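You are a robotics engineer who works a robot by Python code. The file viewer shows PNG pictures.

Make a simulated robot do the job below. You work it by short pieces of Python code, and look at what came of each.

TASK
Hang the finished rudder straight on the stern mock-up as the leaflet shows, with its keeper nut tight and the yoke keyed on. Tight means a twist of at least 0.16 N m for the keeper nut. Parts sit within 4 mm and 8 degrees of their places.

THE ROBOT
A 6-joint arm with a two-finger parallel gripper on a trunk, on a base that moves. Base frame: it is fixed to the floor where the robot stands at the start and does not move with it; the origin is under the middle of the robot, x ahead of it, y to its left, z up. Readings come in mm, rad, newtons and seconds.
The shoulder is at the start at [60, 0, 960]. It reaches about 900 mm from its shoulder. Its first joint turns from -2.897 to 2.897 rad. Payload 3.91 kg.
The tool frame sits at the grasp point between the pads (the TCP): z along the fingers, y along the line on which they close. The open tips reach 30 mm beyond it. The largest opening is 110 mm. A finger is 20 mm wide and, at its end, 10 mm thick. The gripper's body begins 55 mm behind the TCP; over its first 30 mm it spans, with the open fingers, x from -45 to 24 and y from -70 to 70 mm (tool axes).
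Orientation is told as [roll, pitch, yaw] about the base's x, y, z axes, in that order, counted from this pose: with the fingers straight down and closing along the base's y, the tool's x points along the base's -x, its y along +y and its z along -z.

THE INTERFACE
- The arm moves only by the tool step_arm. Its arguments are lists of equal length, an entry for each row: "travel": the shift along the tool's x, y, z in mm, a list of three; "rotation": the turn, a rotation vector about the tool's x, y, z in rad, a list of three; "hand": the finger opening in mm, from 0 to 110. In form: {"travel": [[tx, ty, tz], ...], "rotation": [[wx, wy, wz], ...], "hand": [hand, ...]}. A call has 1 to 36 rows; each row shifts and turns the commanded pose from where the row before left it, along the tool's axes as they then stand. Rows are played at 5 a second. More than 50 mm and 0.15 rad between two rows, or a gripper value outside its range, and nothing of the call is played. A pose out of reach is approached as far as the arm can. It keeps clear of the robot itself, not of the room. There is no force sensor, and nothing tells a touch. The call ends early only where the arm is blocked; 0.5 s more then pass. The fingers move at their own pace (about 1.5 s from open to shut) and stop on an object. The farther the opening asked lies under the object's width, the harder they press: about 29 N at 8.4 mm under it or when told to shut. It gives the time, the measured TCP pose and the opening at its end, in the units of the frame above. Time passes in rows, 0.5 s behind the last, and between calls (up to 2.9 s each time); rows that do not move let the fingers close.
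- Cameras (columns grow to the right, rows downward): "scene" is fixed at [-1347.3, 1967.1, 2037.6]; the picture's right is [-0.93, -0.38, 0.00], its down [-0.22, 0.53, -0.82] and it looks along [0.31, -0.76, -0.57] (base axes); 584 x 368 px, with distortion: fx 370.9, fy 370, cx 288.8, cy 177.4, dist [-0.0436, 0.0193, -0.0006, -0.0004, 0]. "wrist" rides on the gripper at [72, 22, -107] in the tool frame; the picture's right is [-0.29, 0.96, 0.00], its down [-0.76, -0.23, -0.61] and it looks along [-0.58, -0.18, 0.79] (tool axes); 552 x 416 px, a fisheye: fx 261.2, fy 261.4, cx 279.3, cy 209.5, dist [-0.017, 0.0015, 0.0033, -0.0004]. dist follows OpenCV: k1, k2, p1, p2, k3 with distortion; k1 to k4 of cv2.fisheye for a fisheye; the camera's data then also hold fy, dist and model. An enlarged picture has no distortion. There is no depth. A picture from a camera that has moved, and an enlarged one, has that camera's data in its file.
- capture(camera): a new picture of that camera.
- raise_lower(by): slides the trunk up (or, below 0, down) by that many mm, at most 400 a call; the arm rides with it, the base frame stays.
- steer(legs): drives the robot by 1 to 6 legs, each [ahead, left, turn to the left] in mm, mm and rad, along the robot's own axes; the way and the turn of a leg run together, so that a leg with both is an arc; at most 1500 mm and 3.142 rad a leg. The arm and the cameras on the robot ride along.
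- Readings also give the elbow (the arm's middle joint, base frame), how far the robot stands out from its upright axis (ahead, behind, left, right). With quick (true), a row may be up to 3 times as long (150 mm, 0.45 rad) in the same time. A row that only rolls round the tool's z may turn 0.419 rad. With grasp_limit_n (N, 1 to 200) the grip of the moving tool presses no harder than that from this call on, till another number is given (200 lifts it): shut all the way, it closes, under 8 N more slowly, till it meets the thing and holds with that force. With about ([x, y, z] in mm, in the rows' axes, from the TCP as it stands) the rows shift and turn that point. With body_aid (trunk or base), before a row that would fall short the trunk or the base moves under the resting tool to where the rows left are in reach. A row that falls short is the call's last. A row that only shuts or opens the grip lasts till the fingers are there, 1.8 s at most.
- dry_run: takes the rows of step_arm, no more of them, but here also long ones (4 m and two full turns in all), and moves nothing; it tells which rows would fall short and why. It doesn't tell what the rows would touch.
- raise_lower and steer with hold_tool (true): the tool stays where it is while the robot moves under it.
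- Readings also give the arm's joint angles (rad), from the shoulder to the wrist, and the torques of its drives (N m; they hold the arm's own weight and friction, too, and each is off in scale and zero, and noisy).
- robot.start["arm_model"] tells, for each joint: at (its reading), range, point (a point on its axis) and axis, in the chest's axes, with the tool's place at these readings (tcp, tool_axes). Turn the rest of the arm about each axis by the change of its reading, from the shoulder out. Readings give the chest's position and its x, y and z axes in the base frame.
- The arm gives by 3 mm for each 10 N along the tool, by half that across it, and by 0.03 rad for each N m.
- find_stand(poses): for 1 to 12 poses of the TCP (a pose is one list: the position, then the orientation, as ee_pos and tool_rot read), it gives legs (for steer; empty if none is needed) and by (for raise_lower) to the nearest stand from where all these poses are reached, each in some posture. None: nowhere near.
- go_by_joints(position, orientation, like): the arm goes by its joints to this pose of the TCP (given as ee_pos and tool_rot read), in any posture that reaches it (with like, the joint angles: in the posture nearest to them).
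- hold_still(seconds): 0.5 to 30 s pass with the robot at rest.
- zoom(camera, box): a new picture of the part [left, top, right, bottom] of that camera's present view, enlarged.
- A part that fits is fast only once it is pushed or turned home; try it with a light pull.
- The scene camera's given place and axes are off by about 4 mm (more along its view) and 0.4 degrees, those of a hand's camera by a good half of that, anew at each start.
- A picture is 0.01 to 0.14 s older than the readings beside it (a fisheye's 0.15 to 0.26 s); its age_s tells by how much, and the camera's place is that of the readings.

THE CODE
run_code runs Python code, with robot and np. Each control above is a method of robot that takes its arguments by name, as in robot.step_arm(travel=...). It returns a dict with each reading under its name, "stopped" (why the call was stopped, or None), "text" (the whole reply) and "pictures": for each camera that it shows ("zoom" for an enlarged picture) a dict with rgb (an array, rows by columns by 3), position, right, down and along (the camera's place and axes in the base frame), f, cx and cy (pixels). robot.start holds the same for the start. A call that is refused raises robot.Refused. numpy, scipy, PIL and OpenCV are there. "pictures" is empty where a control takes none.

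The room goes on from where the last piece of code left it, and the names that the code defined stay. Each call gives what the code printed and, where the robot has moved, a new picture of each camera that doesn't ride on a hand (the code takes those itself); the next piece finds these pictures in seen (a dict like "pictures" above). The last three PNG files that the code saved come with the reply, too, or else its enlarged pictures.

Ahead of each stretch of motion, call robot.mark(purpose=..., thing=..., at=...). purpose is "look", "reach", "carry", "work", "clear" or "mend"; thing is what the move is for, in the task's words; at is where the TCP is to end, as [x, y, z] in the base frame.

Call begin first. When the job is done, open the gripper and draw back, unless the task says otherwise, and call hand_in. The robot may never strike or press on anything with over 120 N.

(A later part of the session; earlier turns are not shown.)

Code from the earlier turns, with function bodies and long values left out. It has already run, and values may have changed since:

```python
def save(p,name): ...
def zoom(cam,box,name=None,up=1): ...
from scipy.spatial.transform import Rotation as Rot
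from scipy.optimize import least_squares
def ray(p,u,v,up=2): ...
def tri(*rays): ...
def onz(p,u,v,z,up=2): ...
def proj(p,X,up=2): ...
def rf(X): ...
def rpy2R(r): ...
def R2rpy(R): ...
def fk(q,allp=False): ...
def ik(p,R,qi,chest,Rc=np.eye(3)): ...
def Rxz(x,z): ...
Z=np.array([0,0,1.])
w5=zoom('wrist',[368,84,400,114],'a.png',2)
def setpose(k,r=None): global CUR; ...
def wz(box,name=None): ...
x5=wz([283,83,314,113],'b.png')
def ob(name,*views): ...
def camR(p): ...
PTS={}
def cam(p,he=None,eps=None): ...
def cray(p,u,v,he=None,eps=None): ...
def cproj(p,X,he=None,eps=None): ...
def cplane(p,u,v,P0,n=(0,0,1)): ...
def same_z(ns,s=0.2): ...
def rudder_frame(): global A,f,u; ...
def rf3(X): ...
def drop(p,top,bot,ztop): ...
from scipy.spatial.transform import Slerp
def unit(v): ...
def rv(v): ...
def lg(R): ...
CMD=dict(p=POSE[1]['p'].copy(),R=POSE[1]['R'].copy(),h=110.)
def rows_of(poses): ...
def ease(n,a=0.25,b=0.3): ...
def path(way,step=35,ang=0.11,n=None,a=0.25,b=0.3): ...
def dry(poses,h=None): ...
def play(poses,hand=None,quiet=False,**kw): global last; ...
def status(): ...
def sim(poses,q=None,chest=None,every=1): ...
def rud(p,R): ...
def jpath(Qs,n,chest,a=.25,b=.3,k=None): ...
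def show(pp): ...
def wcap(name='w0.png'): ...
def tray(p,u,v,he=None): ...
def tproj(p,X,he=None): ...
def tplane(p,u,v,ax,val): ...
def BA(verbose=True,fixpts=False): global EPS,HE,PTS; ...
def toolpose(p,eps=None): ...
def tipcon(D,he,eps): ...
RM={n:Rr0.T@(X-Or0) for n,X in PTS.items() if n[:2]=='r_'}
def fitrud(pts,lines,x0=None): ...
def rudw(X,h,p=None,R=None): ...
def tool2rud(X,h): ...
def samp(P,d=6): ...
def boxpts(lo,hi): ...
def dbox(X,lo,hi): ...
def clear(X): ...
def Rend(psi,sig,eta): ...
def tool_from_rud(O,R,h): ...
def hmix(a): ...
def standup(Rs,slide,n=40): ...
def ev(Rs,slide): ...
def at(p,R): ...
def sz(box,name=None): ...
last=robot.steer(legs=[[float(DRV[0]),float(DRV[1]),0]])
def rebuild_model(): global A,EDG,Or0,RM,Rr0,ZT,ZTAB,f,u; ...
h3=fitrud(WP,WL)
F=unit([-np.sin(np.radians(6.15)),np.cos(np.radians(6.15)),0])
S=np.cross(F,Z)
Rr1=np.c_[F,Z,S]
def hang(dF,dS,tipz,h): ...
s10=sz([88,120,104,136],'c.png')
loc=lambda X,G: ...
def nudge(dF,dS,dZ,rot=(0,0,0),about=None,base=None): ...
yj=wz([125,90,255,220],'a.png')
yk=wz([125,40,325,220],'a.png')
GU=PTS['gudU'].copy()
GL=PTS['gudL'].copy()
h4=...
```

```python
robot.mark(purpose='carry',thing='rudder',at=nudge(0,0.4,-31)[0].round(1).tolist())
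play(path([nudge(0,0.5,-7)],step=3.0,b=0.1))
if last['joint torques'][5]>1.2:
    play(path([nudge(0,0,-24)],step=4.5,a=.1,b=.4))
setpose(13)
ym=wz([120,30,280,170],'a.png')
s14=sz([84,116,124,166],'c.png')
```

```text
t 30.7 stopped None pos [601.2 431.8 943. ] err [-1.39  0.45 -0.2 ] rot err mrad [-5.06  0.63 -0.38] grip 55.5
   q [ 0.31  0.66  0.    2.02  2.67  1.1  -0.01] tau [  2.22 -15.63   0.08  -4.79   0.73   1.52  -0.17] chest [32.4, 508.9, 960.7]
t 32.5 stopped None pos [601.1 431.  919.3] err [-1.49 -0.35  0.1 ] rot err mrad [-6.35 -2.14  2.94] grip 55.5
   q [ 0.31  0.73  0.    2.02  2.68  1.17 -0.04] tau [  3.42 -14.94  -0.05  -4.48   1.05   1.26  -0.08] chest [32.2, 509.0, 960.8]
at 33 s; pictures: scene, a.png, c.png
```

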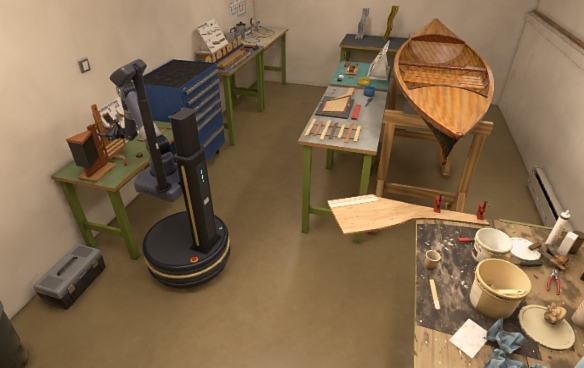

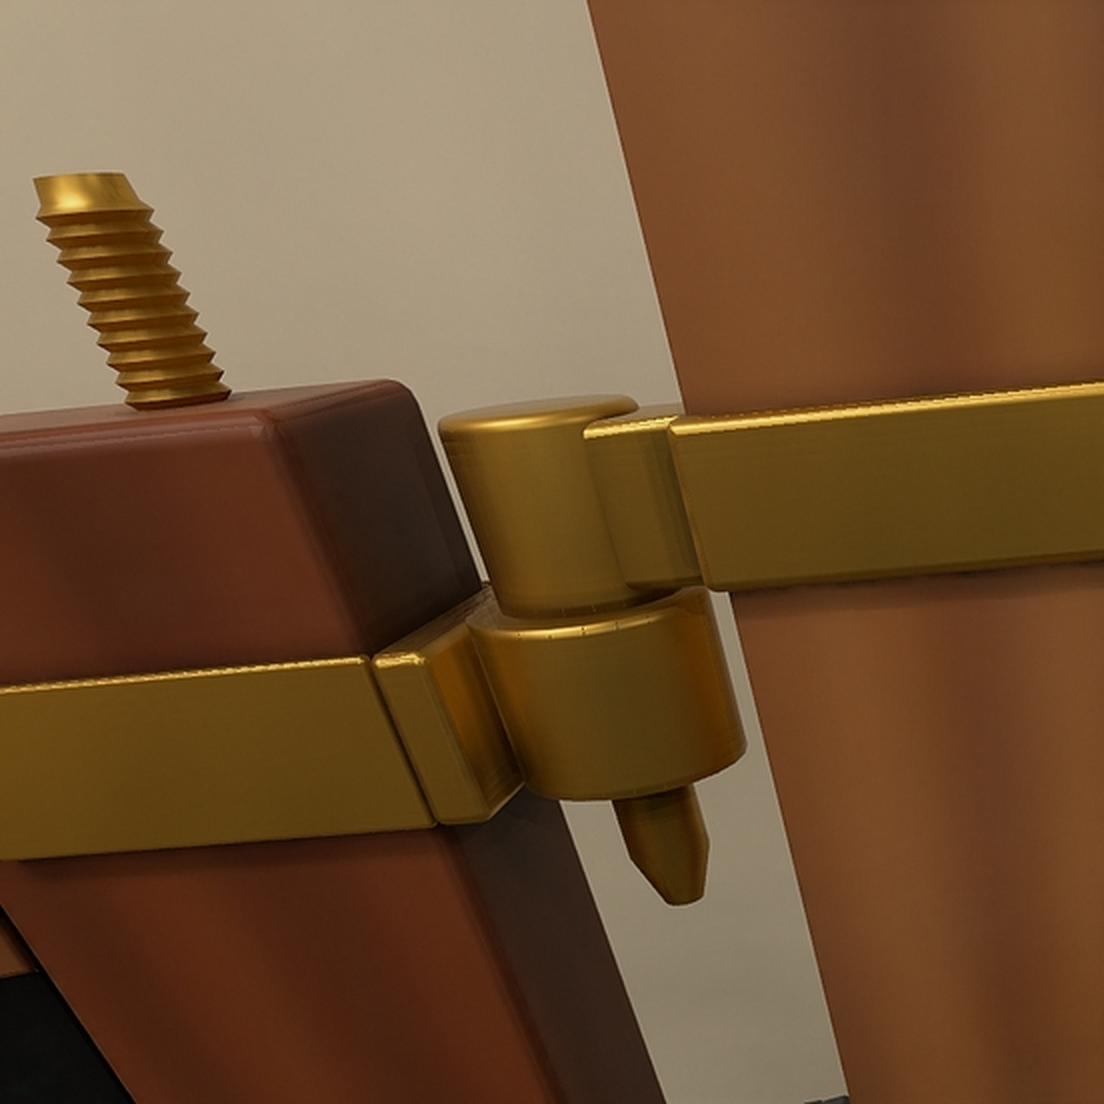

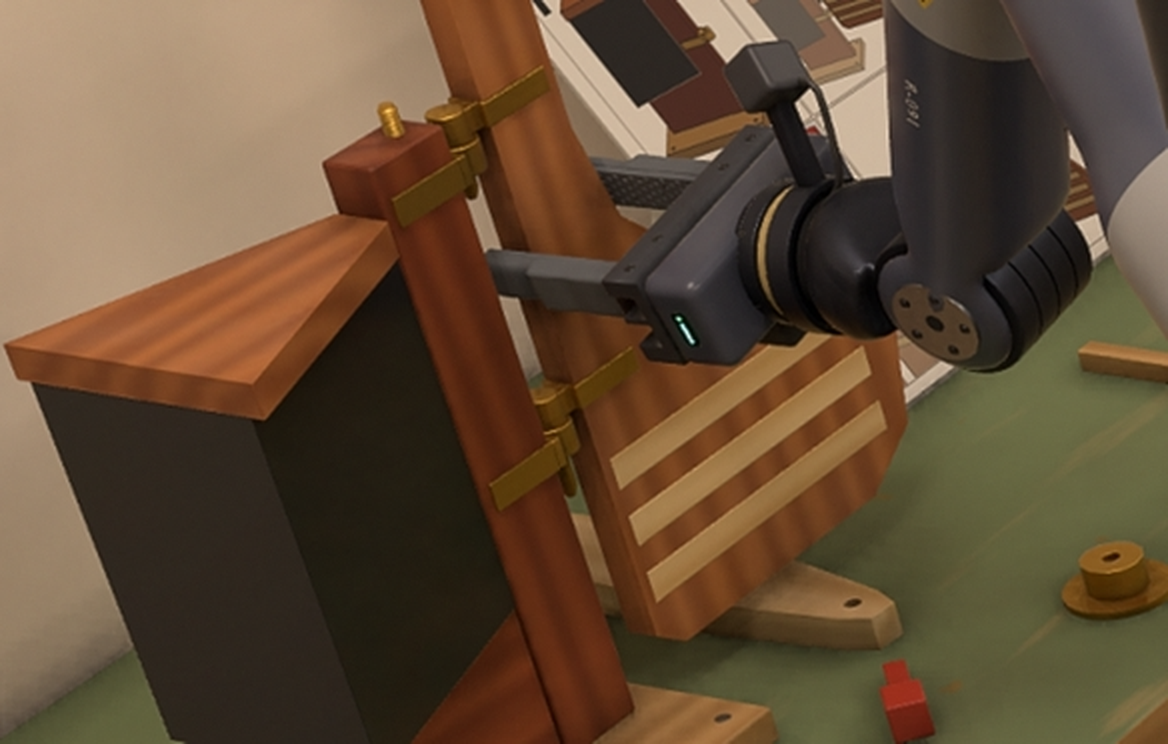

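```python
robot.mark(purpose='carry',thing='rudder',at=nudge(0,0,-2.2)[0].round(1).tolist())
play(path([nudge(-0.4,0,-2.2)],step=2))
robot.mark(purpose='clear',thing='rudder',at=(CMD['p']-CMD['R'][:,2]*50).round(1).tolist())
play([(CMD['p'],CMD['R'])],67)
play(path([(CMD['p']-S*50,CMD['R'])],step=16),67)
setpose(14)
w=wcap()
yn=wz([165,0,315,150],'a.png')
s15=sz([84,104,130,170],'c.png')
```

```text
t 33.1 stopped None pos [601.1 431.  919.2] err [-1.54  0.05  2.2 ] rot err mrad [-6.65 -5.45  0.3 ] grip 55.5
   q [ 0.31  0.73  0.    2.02  2.68  1.18 -0.05] tau [  4.16 -12.81  -0.07  -2.27   1.09   0.14  -0.22] chest [32.1, 509.1, 960.8]
t 34.1 stopped None pos [601.3 428.3 916.3] err [-1.34 -2.65 -0.7 ] rot err mrad [-0.68  3.64  0.24] grip 66.6
   q [ 0.32  0.74  0.    2.02  2.67  1.17 -0.04] tau [  0.87 -14.71  -0.12  -3.2    0.31   1.15  -0.01] chest [32.2, 508.6, 960.7]
t 35.6 stopped None pos [550.6 423.9 916. ] err [-2.32 -1.7  -1.  ] rot err mrad [0.5  5.01 1.08] grip 66.6
   q [ 0.39  0.7   0.    2.16  2.61  1.27 -0.07] tau [  1.32 -13.62  -0.02  -2.6    0.17   1.27  -0.05] chest [32.1, 508.7, 960.7]
at 36 s; pictures: scene, w0.png, a.png, c.png
```

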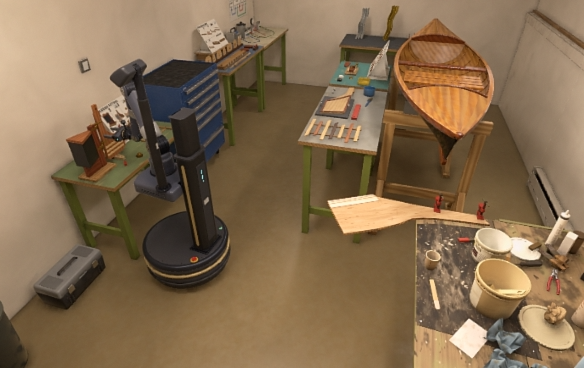

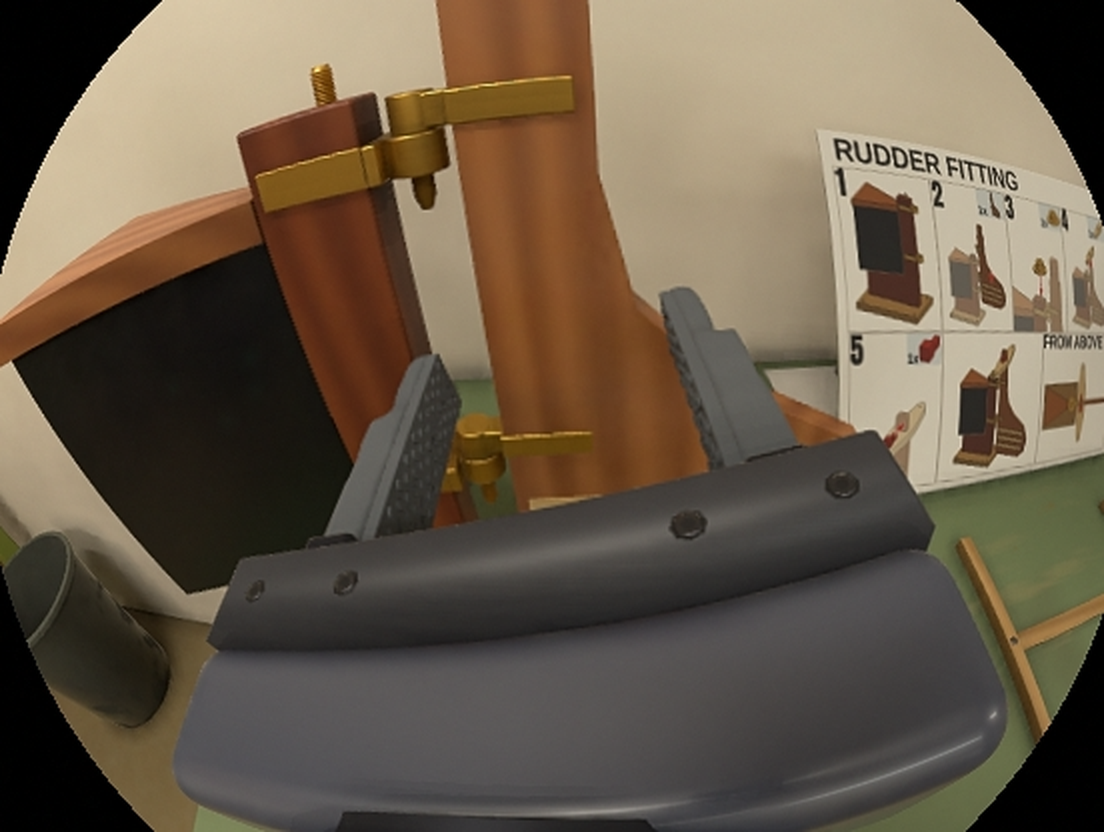

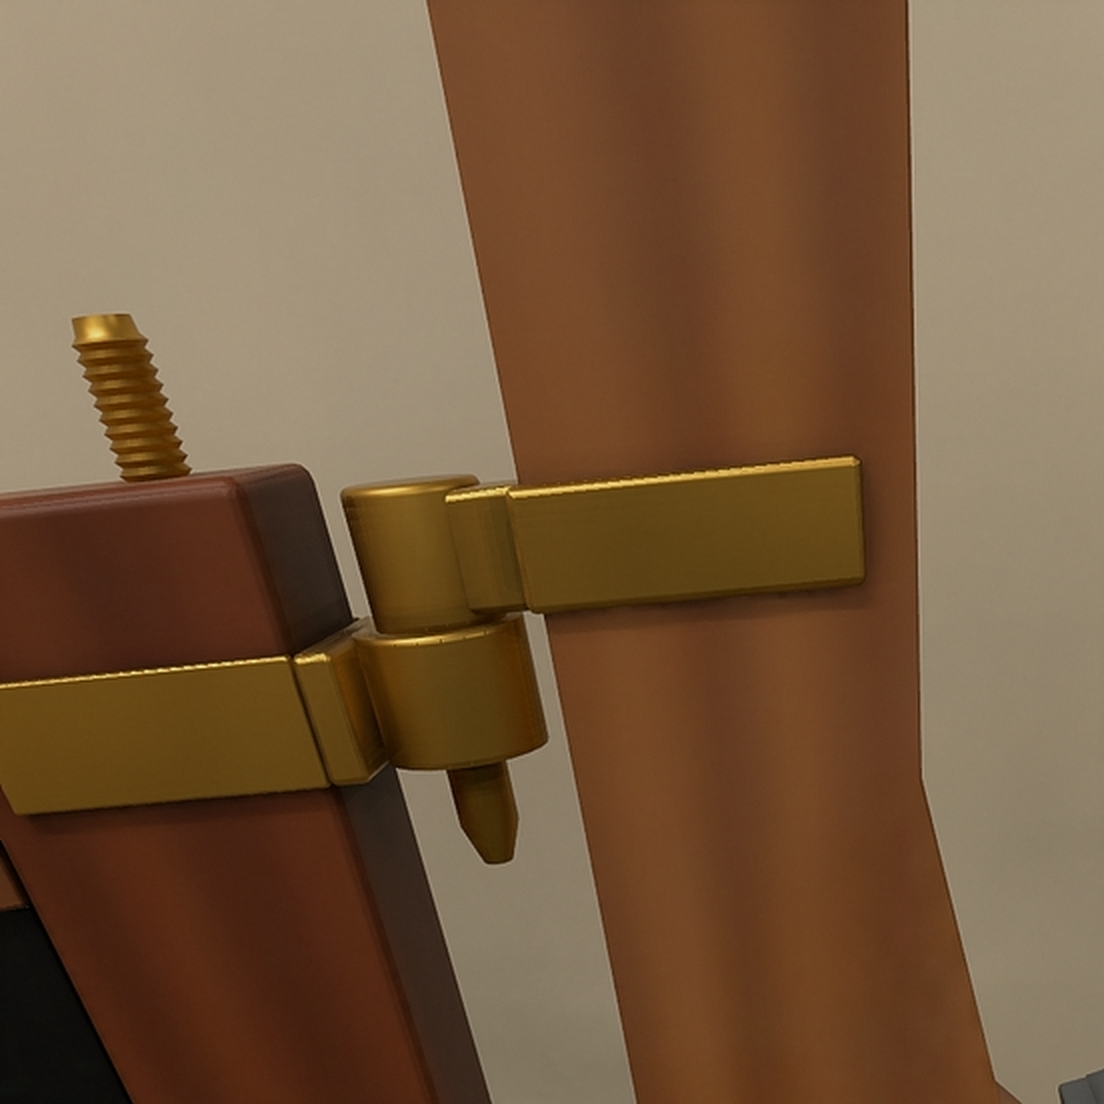

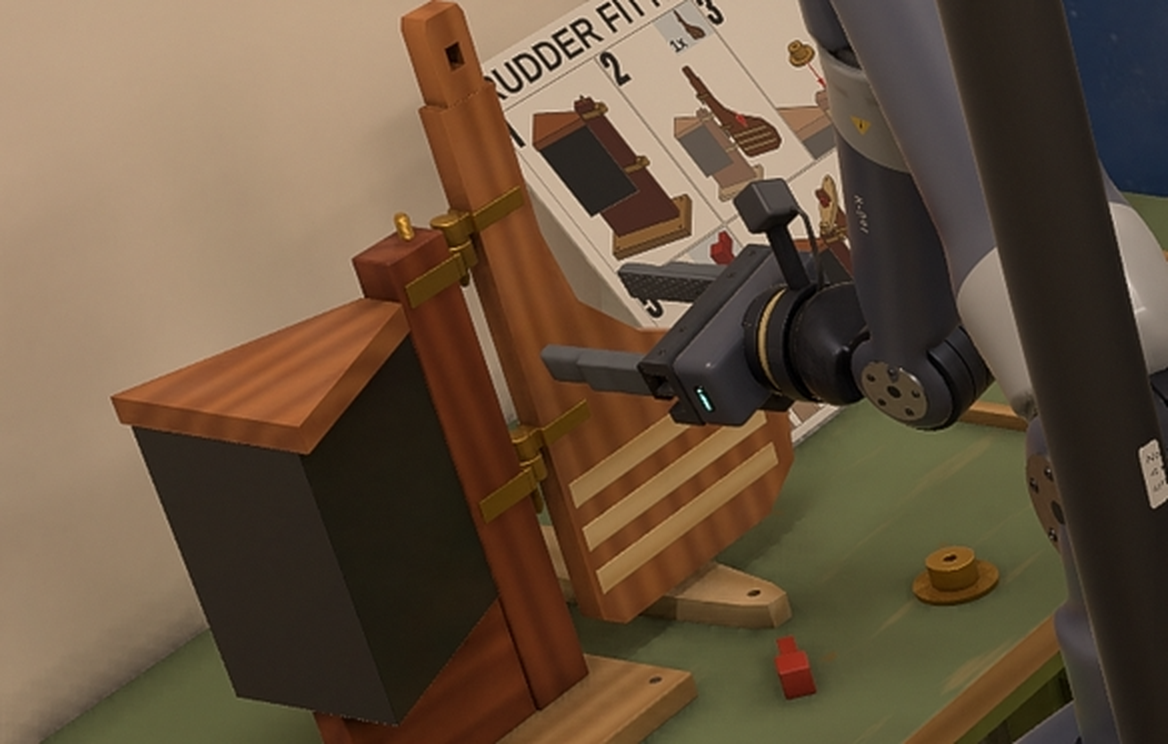

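```python
ob('stud',(yn,102,316));ob('m_sU3',(yn,289,657));ob('m_sU2',(yn,17,815));ob('m_top1',(yn,234,483));ob('nut',(s15,953,558));ob('y_hole',(s15,754,593))
BA(False)
GU=PTS['gudU'].copy();GL=PTS['gudL'].copy();ZTAB=PTS['spot1'][2]
def hung(X,sw): 
    R=rv(Z*sw)@Rr1;return GU+(np.atleast_2d(X)-[15.3,-74.8,0])@R.T
def swing(obs):
    s=least_squares(lambda x:np.concatenate([cproj(p,hung(RM[n],x[0]))[0]+x[1:]-[a,b] for n,p,a,b in obs]),[0,0,0]);print('swing deg',np.degrees(s.x[0]),'px off',s.x[1:],s.fun.round(1));return s.x[0]
sw=swing([('r_st1',s15,570,484),('r_st2',s15,577,508),('r_st3',s15,583,529),('r_st4',s15,590,553),('r_st5',s15,597,572),('r_st6',s15,604,595),('r_e5',s15,772,443),('r_e6',s15,777,462)])
NUT=PTS['nut'].copy();print(NUT,ZTAB,PTS['stud'],PTS['m_top1'])
V=np.array([cplane(x5,*q,NUT[2])-NUT for q in [(572,487),(525,489),(476,517),(445,569),(447,627),(476,678),(525,707),(576,703),(620,672),(647,620),(645,560)]])
print(np.c_[np.linalg.norm(V,axis=1),np.degrees(np.arctan2(V[:,1],V[:,0]))%30].T)
print('hub h',drop(x5,(572,487),(563,461),NUT[2]),drop(w5,(565,484),(522,460),NUT[2]))
print('flange',[np.linalg.norm((cplane(x5,*q,ZTAB+3)-NUT)[:2]) for q in [(362,570),(720,560),(545,373),(535,758)]],'hole',[np.linalg.norm(cplane(x5,*q,NUT[2])-NUT) for q in [(516,600),(580,597)]])
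```

```text
swing deg 0.5661693444290078 px off [-3.34  3.6 ] [-0.8  2.1 -0.4  1.2  0.1  0.5  0.4 -1.  -0.   0.2  0.4 -0.7 -0.1 -0.3  0.5 -2. ]
[493.09 294.98 699.95] 679.9280081032905 [ 614.23  500.69 1009.83] [603.47 486.38 995.09]
[[14.82 14.82 15.   15.14 14.58 14.39 14.78 14.8  14.59 14.5  14.38]
 [ 2.69 28.15 27.66 28.16 28.13  0.73  3.3   1.9   0.97  1.95  3.97]]
hub h (np.float64(16.344687973255986), array([0.1, 0.1])) (np.float64(16.31797421880117), array([0.02, 0.02]))
flange [np.float64(25.76427134265883), np.float64(25.92195084787669), np.float64(25.770477116043075), np.float64(26.19558926579014)] hole [np.float64(4.455657357973085), np.float64(4.575208571888512)]
at 36 s; pictures: none, as the robot has not moved
```

```python
def down(deg): 
    a=np.radians(deg);return Rxz([np.cos(a),np.sin(a),0],-Z)
def obst(X):
    Y=(X-GU)@np.c_[F,S,Z]
    d=[dbox(Y,[-60,-9,-272],[0,9,127]),dbox(Y,[-217,-9,-272],[-50,9,-100]),dbox(Y,[-115,-9,-120],[-50,9,-65]),dbox(Y,[-10,-14,-300],[60,14,30]),dbox(Y,[60,-40,-220],[130,40,0]),dbox(Y,[130,-65,-220],[200,65,0])]
    return min(d)
def dense(lo,hi,d=12): return np.array(np.meshgrid(*[np.linspace(a,b,int((b-a)/d)+2) for a,b in zip(lo,hi)])).reshape(3,-1).T
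GP=np.r_[dense([-45,-70,-110],[24,70,-55]),dense([58,5,-135],[95,42,-92]),dense([-42,-42,-245],[42,42,-110],20),dense([-10,-50,-55],[10,50,30])]
ch=np.array(last['chest position']);qn=np.array(last['joint angles'])
RN=down(-74.5);NP=NUT+Z*18
qp,e=ik(NP+Z*60,RN,[.5,1,0,1.5,0,.8,-2.3],ch);print(qp,e)
def blend(q0_,q1_,p0,R0,p1,R1,n,via=None):
    out=[];ss=ease(n,.25,.3)
    c0=lg(R0@fk(q0_)[1].T);d0=p0-fk(q0_)[0]-ch
    for s in ss:
        q=q0_+(q1_-q0_)*s+(0 if via is None else via*4*s*(1-s));p,R=fk(q);out.append((p+ch+d0*(1-s),rv(c0*(1-s))@R))
    out[-1]=(p1,R1);return out
def chk(pp,every=2):
    pr=(CMD['p'],CMD['R']);mx=[0,0]
    for i,(p,R) in enumerate(pp):
        mx=np.maximum(mx,[np.linalg.norm(p-pr[0]),np.linalg.norm(lg(pr[1].T@R))]);pr=(p,R)
        G_=GP@R.T+p
        if i%every==0 or i==len(pp)-1: print(p.round(),'z',R[:,2].round(2),'obst',round(obst(G_)),'low',round(G_[:,2].min()))
    print('max step',mx)
pp=blend(qn,qp,CMD['p'],CMD['R'],NP+Z*60,RN,30,via=np.array([.12,-.05,0,.1,0,-.45,0]));chk(pp)
```

```text
[ 0.49  0.78  0.    1.56 -0.    0.79 -2.33] 1.0539877122675606e-07
[553. 426. 916.] z [ 0.99  0.11 -0.05] obst 24 low 859
[551. 429. 905.] z [ 0.98  0.15 -0.11] obst 27 low 848
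[545. 434. 885.] z [ 0.95  0.21 -0.22] obst 26 low 828
[533. 437. 858.] z [ 0.89  0.29 -0.37] obst 29 low 805
[516. 433. 830.] z [ 0.78  0.34 -0.52] obst 41 low 774
[501. 422. 809.] z [ 0.68  0.35 -0.65] obst 54 low 750
[490. 405. 793.] z [ 0.58  0.33 -0.74] obst 68 low 737
[485. 387. 783.] z [ 0.49  0.3  -0.82] obst 85 low 731
[484. 369. 777.] z [ 0.42  0.26 -0.87] obst 107 low 733
[486. 352. 774.] z [ 0.34  0.23 -0.91] obst 92 low 739
[488. 336. 772.] z [ 0.26  0.18 -0.95] obst 69 low 737
[491. 322. 772.] z [ 0.17  0.13 -0.98] obst 61 low 735
[492. 310. 774.] z [ 0.09  0.08 -0.99] obst 63 low 739
[493. 301. 776.] z [ 0.03  0.03 -1.  ] obst 63 low 744
[493. 296. 778.] z [ 0.  0. -1.] obst 60 low 747
[493. 295. 778.] z [-0. -0. -1.] obst 59 low 748
max step [17.12  0.23]
at 36 s; pictures: none, as the robot has not moved
```

```python
def resample(pp,step=38,ang=.125,a=.22,b=.3):
    w=[(CMD['p'],CMD['R'])]+pp
    d=[max(np.linalg.norm(y[0]-x[0])/step,np.linalg.norm(lg(x[1].T@y[1]))/ang,1e-6) for x,y in zip(w[:-1],w[1:])];k=np.r_[0,np.cumsum(d)]
    n=int(np.ceil(k[-1]/(1-a/2-b/2)));Sl=Slerp(k,Rot.from_matrix([x[1] for x in w]));P_=np.array([x[0] for x in w])
    return [(np.array([np.interp(s,k,P_[:,i]) for i in range(3)]),Sl(s).as_matrix()) for s in np.minimum(ease(n,a,b)*k[-1],k[-1])]
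RN=down(195.5)
qp,e=ik(NP+Z*60,RN,[.5,1,0,1.5,0,.8,-.7],ch);print(qp,e)
pp=resample(blend(qn,qp,CMD['p'],CMD['R'],NP+Z*60,RN,100,via=np.array([.12,-.1,0,.1,0,-.4,0])),ang=.14);print(len(pp));chk(pp,3)
sim(pp,every=3);dry(pp)
```

```text
[ 0.49  0.78  0.    1.56 -0.    0.79 -0.76] 1.142770894028675e-07
32
[553. 426. 916.] z [ 0.99  0.11 -0.05] obst 24 low 860
[549. 432. 902.] z [ 0.97  0.18 -0.15] obst 26 low 847
[536. 438. 872.] z [ 0.89  0.3  -0.34] obst 28 low 822
[515. 431. 841.] z [ 0.76  0.36 -0.54] obst 41 low 790
[499. 412. 819.] z [ 0.63  0.36 -0.69] obst 56 low 763
[491. 387. 804.] z [ 0.51  0.32 -0.8 ] obst 67 low 750
[489. 363. 794.] z [ 0.39  0.26 -0.88] obst 78 low 744
[490. 339. 786.] z [ 0.27  0.2  -0.94] obst 79 low 742
[491. 318. 781.] z [ 0.14  0.11 -0.98] obst 87 low 744
[492. 303. 778.] z [ 0.05  0.04 -1.  ] obst 86 low 746
[493. 295. 778.] z [ 0.  0. -1.] obst 78 low 748
[493. 295. 778.] z [-0. -0. -1.] obst 77 low 748
max step [13.16  0.14]
[[ 0.39  0.7   2.15  2.62  1.27 -0.08  0.  ]
 [ 0.41  0.69  2.14  2.49  1.17 -0.11  0.  ]
 [ 0.47  0.66  2.12  2.22  0.99 -0.18  0.  ]
 [ 0.51  0.64  2.07  1.88  0.81 -0.28  0.  ]
 [ 0.55  0.64  2.01  1.54  0.68 -0.36  0.  ]
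 [ 0.56  0.65  1.93  1.2   0.61 -0.45  0.  ]
 [ 0.56  0.67  1.85  0.87  0.59 -0.53  0.  ]
 [ 0.55  0.7   1.75  0.55  0.63 -0.61  0.  ]
 [ 0.52  0.74  1.66  0.26  0.7  -0.69  0.  ]
 [ 0.5   0.77  1.6   0.09  0.76 -0.74  0.  ]
 [ 0.49  0.78  1.57  0.    0.79 -0.76  0.  ]]
every row is in reach
at 36 s; pictures: scene
```

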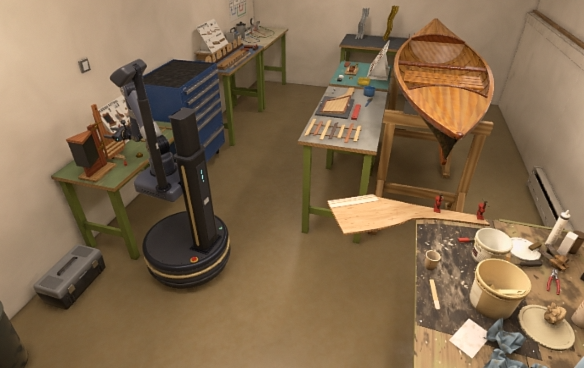

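```python
robot.mark(purpose='reach',thing='keeper nut',at=NP.round(1).tolist())
play(pp,[67]*6+[46]*(len(pp)-6))
setpose(15)
w=wcap()
def fpx(X,p=None):
    p=p or w;Y=(np.array(X)-p['position'])@camR(p);r_=np.hypot(Y[0],Y[1]);th=np.arctan2(r_,Y[2]);k=p['dist'];td=th*(1+k[0]*th**2+k[1]*th**4+k[2]*th**6+k[3]*th**8)
    return np.array([p['cx']+p['f']*td*Y[0]/r_,p['cy']+p['f']*td*Y[1]/r_])
def wzat(X,half,name=None):
    c=fpx(X);b=np.clip([c[0]-half,c[1]-half,c[0]+half,c[1]+half],0,[552,416,552,416]);return wz(b,name)
n1=wzat(NUT,45,'a.png');print(cproj(n1,NUT))
```

```text
t 42.3 stopped None pos [489.6 293.4 777.1] err [-3.49 -1.58 -0.85] rot err mrad [ 3.69 -2.1  -3.52] grip 45.7
   q [ 0.49  0.78  0.    1.57  0.    0.79 -0.77] tau [  1.36 -16.97  -0.01  -4.74   0.12  -0.03  -0.02] chest [32.3, 508.4, 960.7]
[[534.39 630.97]]
at 42 s; pictures: scene, w0.png, a.png
```

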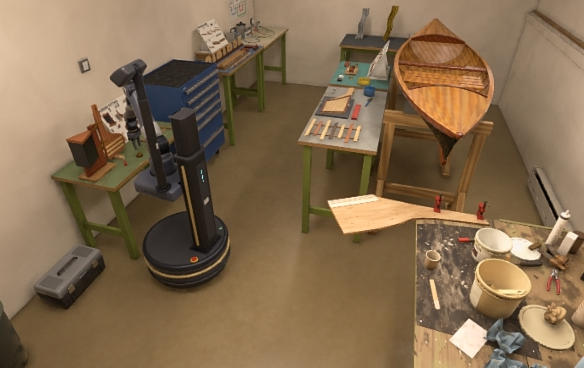

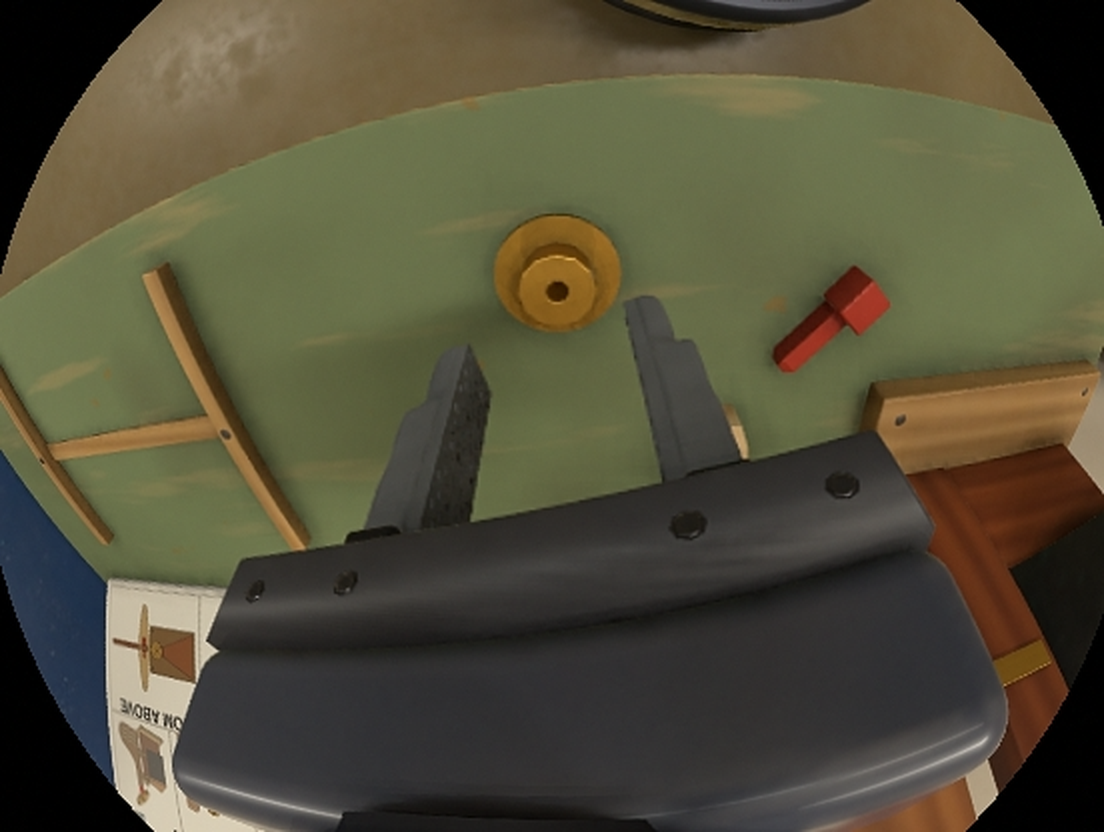

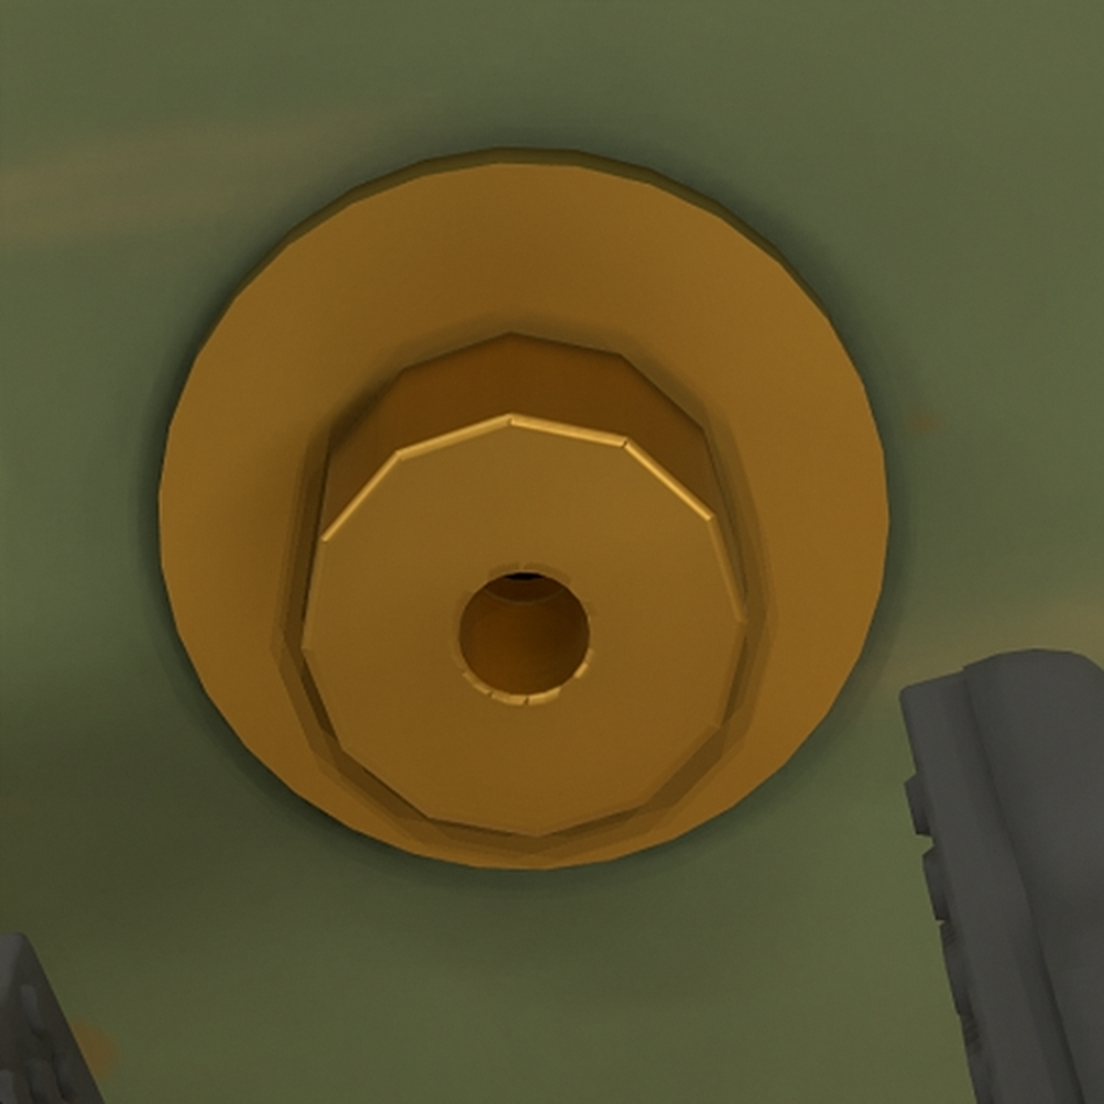

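```python
n2=wz([380,125,455,200],'a.png')
ob('nut',(n1,525,636))
for n in ['k_1','k_2','k_3','k_4','k_5','k_6','k_1b']: print(n,cproj(n2,PTS[n]))
n3=wz([95,195,135,235],'b.png');print(cproj(n3,PTS['rackscrew']))
n4=wz([430,185,470,230],'c.png');print(cproj(n4,PTS['screw1']))
```

```text
k_1 [[805.09 320.84]]
k_2 [[916.53 452.46]]
k_3 [[655.85 649.23]]
k_4 [[544.79 526.47]]
k_5 [[154.95 810.26]]
k_6 [[221.36 866.1 ]]
k_1b [[672.18 238.03]]
[[533.49 593.55]]
[[544.72 604.22]]
at 42 s; pictures: a.png, b.png, c.png
```

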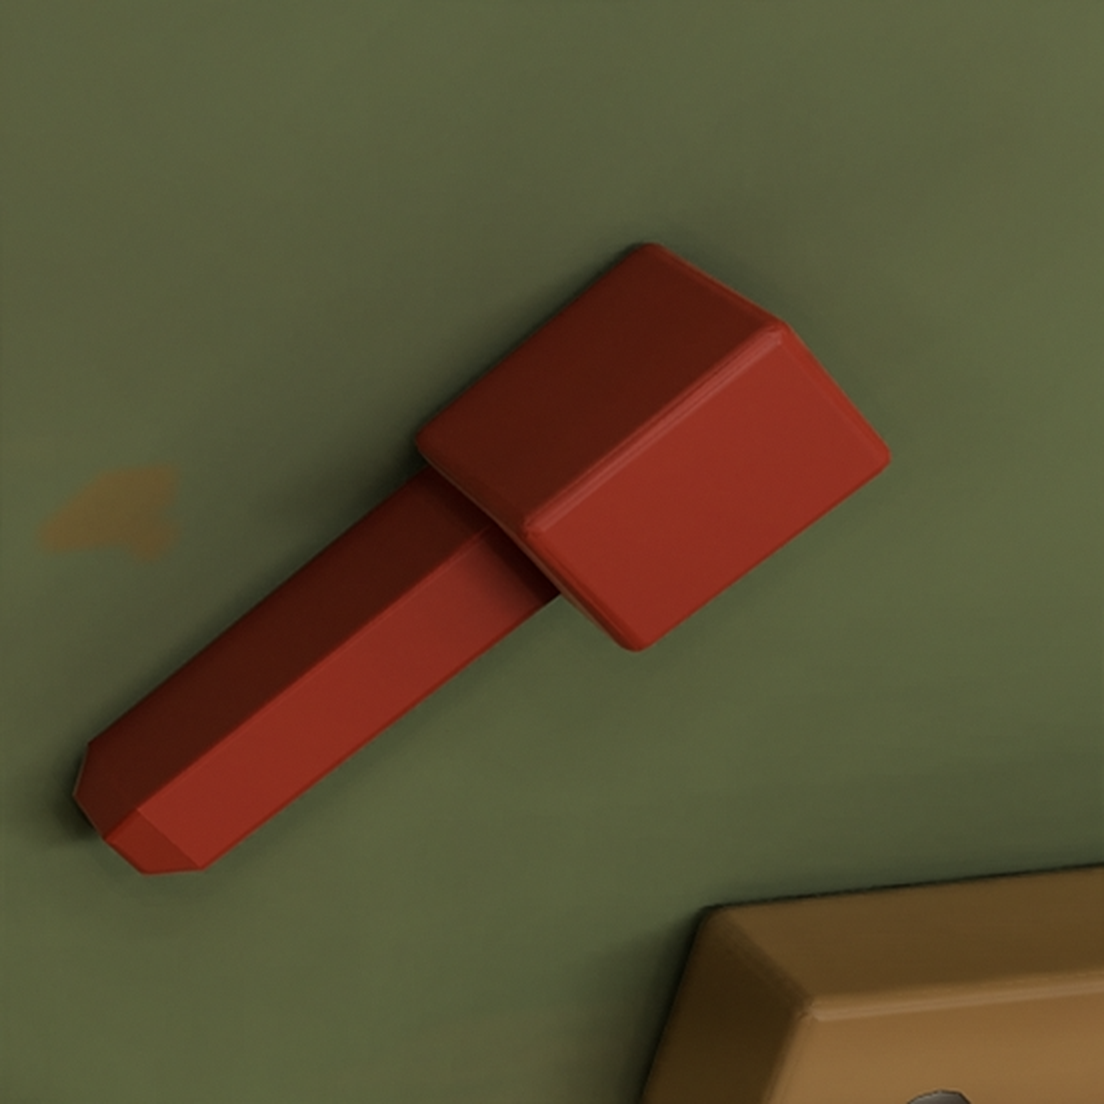

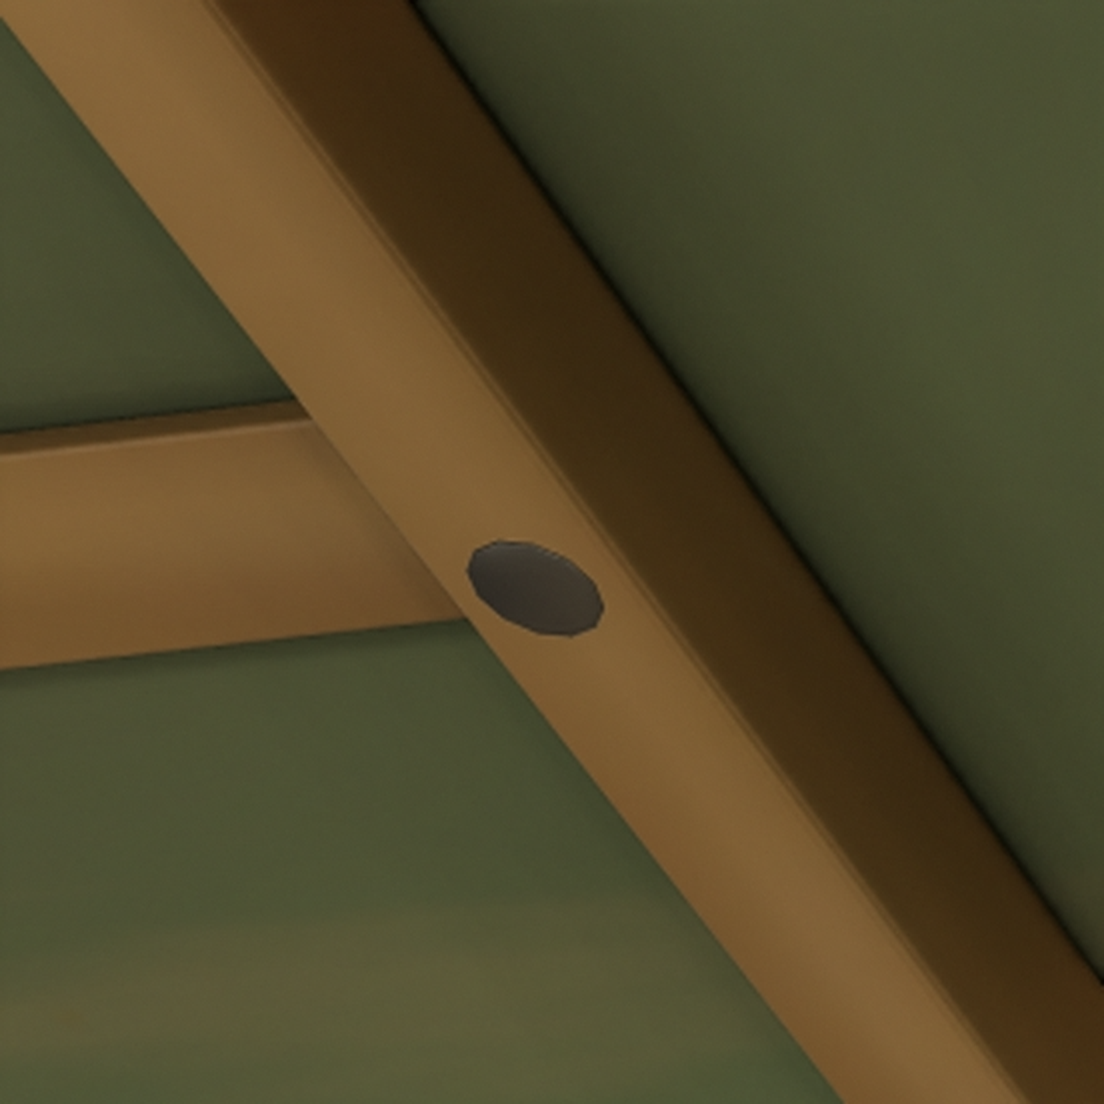

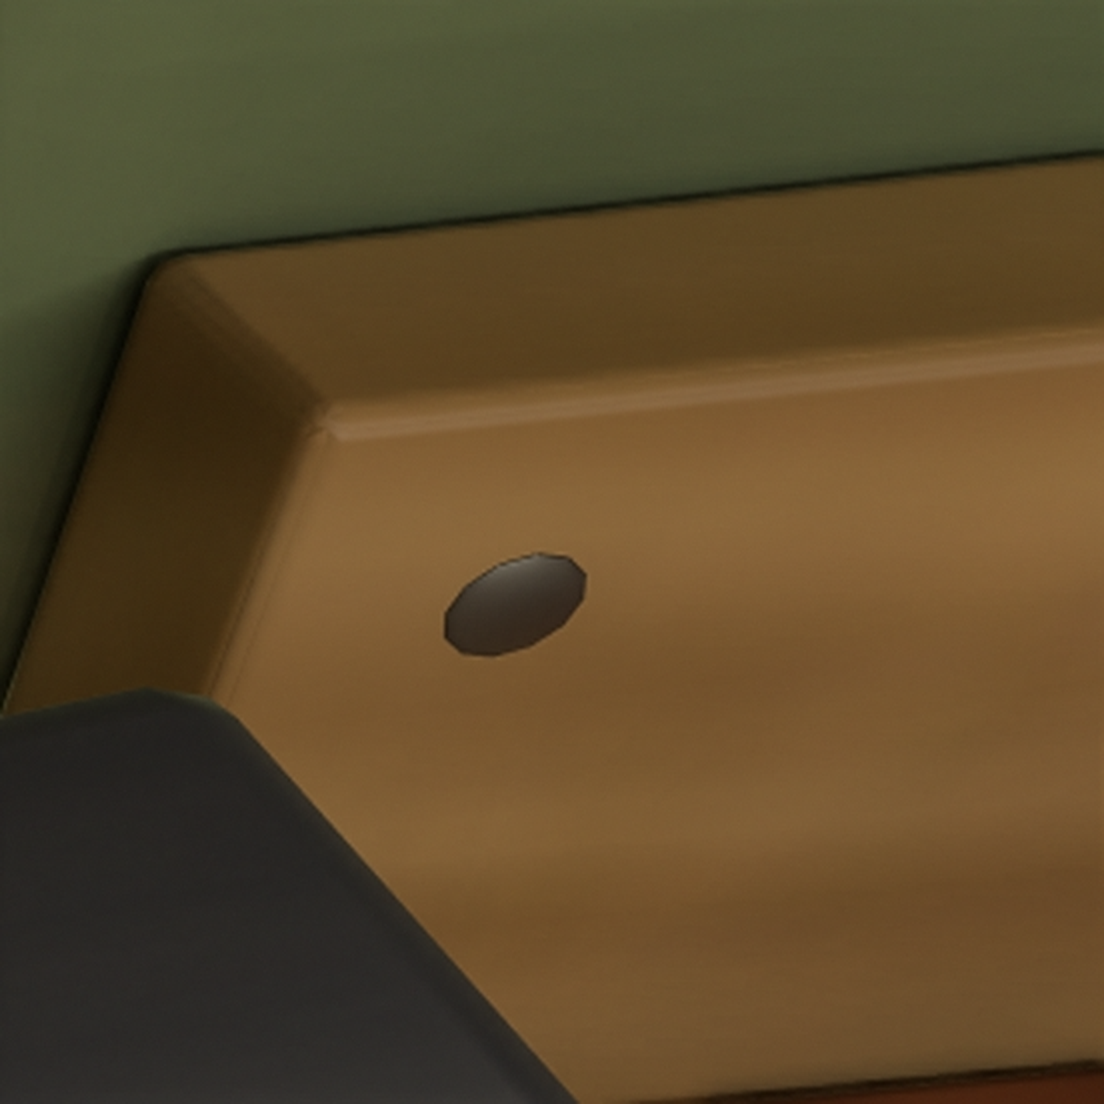

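```python
ob('k_1',(n2,781,328));ob('k_2',(n2,888,457));ob('k_3',(n2,638,649));ob('k_4',(n2,528,528));ob('k_5',(n2,141,806));ob('k_6',(n2,204,868));ob('k_1b',(n2,649,243))
ob('rackscrew',(n3,536,588));ob('screw1',(n4,515,605))
BA()
GU=PTS['gudU'].copy();GL=PTS['gudL'].copy();ZTAB=PTS['spot1'][2];NUT=PTS['nut'].copy()
def resync(p):
    tp,tR=toolpose(p);print('resync',tp-CMD['p'],lg(tR@CMD['R'].T)*1000);CMD.update(p=tp,R=tR)
resync(n1)
print(NUT,ZTAB,PTS['stud'])
V=np.array([cplane(n1,*q,NUT[2])-NUT for q in [(510,417),(627,440),(714,517),(746,621),(721,726),(646,806),(538,835),(427,818),(342,752),(304,648),(322,540),(397,455)]])
print(np.c_[np.linalg.norm(V,axis=1),(np.degrees(np.arctan2(V[:,1],V[:,0]))+15)%30-15].T,V.mean(0))
NP=NUT+Z*18;RN=down(195.5)
play(path([(NP+Z*25,RN),(NP,RN)],step=20,b=.5),46)
play([(CMD['p'],CMD['R'])],0)
setpose(16)
w=wcap()
n5=wzat(NUT,70,'a.png')
```

```text
HE tool [1.87 1.7  0.76] [ 0.29  1.49 -2.1 ] sd [0.31 0.3  0.6 ] [0.89 0.89 1.2 ] rms 1.1419490429521753
 eps 0 [0.36 1.18 0.41] [-0.7  -0.61  0.74]
 eps 1 [-0.88 -0.76  0.1 ] [ 1.34  0.45 -1.8 ]
 eps 10 [-0.39  0.15  0.56] [ 1.72  1.08 -0.66]
 eps 11 [-0.57 -1.87 -0.36] [-0.55  1.1   0.67]
 eps 14 [-0.35 -0.3   0.81] [ 0.5   0.39 -0.09]
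 eps 15 [-1.08  0.29  0.83] [ 0.46 -1.28  0.25]
 eps 2 [ 0.27 -0.33 -0.73] [0.04 0.7  0.32]
 eps 3 [-1.42 -0.85  1.29] [-0.8   0.56 -0.01]
 eps 7 [-1.18 -0.32 -0.9 ] [-0.68  0.66  0.33]
 eps 8 [-1.18  2.75 -1.45] [-0.67  0.85  1.23]
 eps 9 [ 0.22 -2.32 -0.33] [-0.49  0.2   0.1 ]
 eps S [-3.52  1.7   4.32] [-5.64 -0.42  5.04]
  big gudL 7 [-3.55  5.31]
resync [-2.41 -1.4  -0.8 ] [ 3.23 -0.24 -2.35]
[493.12 294.74 699.66] 679.462524088898 [ 614.26  500.64 1009.47]
[[14.8  14.81 14.8  14.79 14.91 15.11 14.81 15.09 15.14 14.84 14.85 14.8 ]
 [ 2.23  2.29  2.12  2.54  2.54  2.43  2.11  1.67  2.52  1.95  2.04  2.33]] [ 0.04 -0.03  0.  ]
t 43.7 stopped None pos [492.3 293.3 716.6] err [-0.82 -1.44 -1.06] rot err mrad [-5.51 -2.58  4.47] grip 45.7
   q [ 0.48  0.92  0.    1.56 -0.01  0.66 -0.76] tau [  0.89 -18.75   0.04  -3.88   0.02  -0.02   0.  ] chest [32.3, 508.4, 960.7]
t 44.9 stopped None pos [492.3 293.7 716.8] err [-0.82 -1.04 -0.86] rot err mrad [-4.12 -0.11  4.48] grip 0.1
   q [ 0.48  0.92  0.    1.56 -0.01  0.66 -0.76] tau [  0.88 -18.27  -0.12  -4.06   0.04   0.04  -0.02] chest [32.3, 508.4, 960.7]
at 45 s; pictures: scene, w0.png, a.png
```

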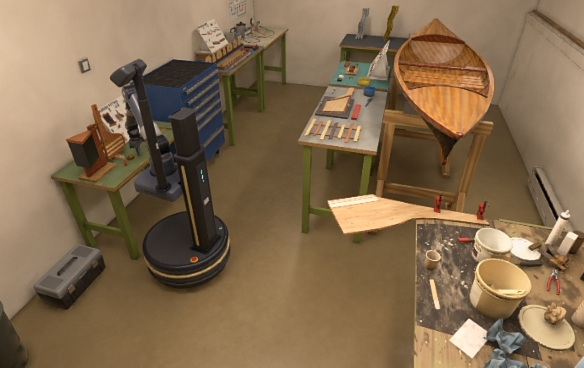

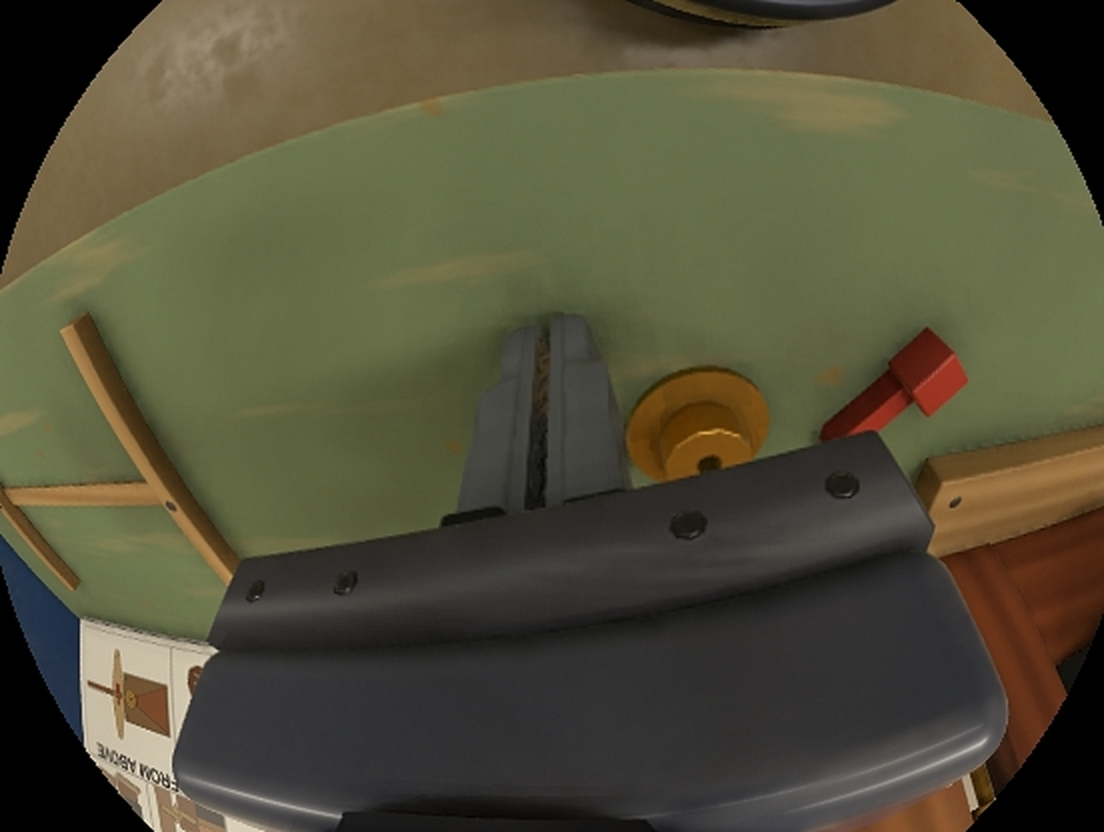

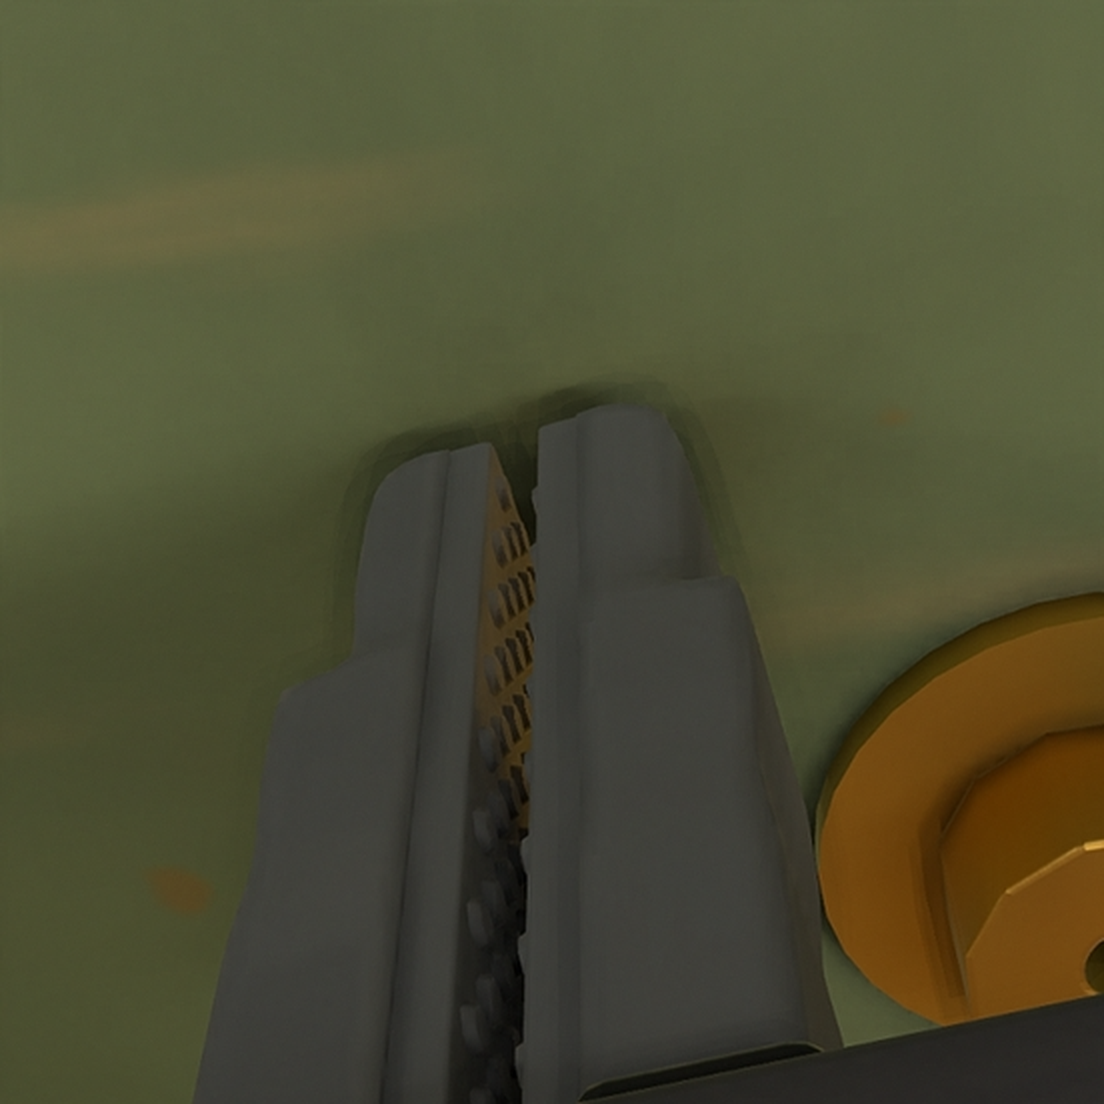

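```python
print(last['text'])
n6=wz([300,170,400,260],'a.png')
s16=sz([108,140,140,168],'b.png')
print(cproj(s16,NUT),cproj(s16,toolpose(n6)[0]-Z*30),cproj(s16,PTS['k_1']))
```

```text
t: 44.9
ee_pos: [492.3, 293.7, 716.8]
tool_rot: [-0.004, 0.001, 0.275]
grip_width: 0.1
joint angles: [0.482, 0.916, 0.0, 1.562, -0.005, 0.66, -0.756]
joint torques: [0.88, -18.27, -0.12, -4.06, 0.04, 0.04, -0.02]
elbow: [331.9, 381.8, 1204.7]
joints allow a turn about the tool's z of: [3.665, -2.269]
trunk travel left (down, up): [-400.0, 190.0]
robot x, y, heading: [29.6, 512.6, -0.009]
stands out: [521.0, 296.0, 296.0, 296.0]
chest position: [32.3, 508.4, 960.7]
chest axes: [[1.0, -0.0044, -0.0008], [0.0044, 1.0, 0.0001], [0.0008, -0.0001, 1.0]]
[[988.42 357.64]] [[994.84 403.2 ]] [[650.94 618.58]]
at 45 s; pictures: a.png, b.png
```

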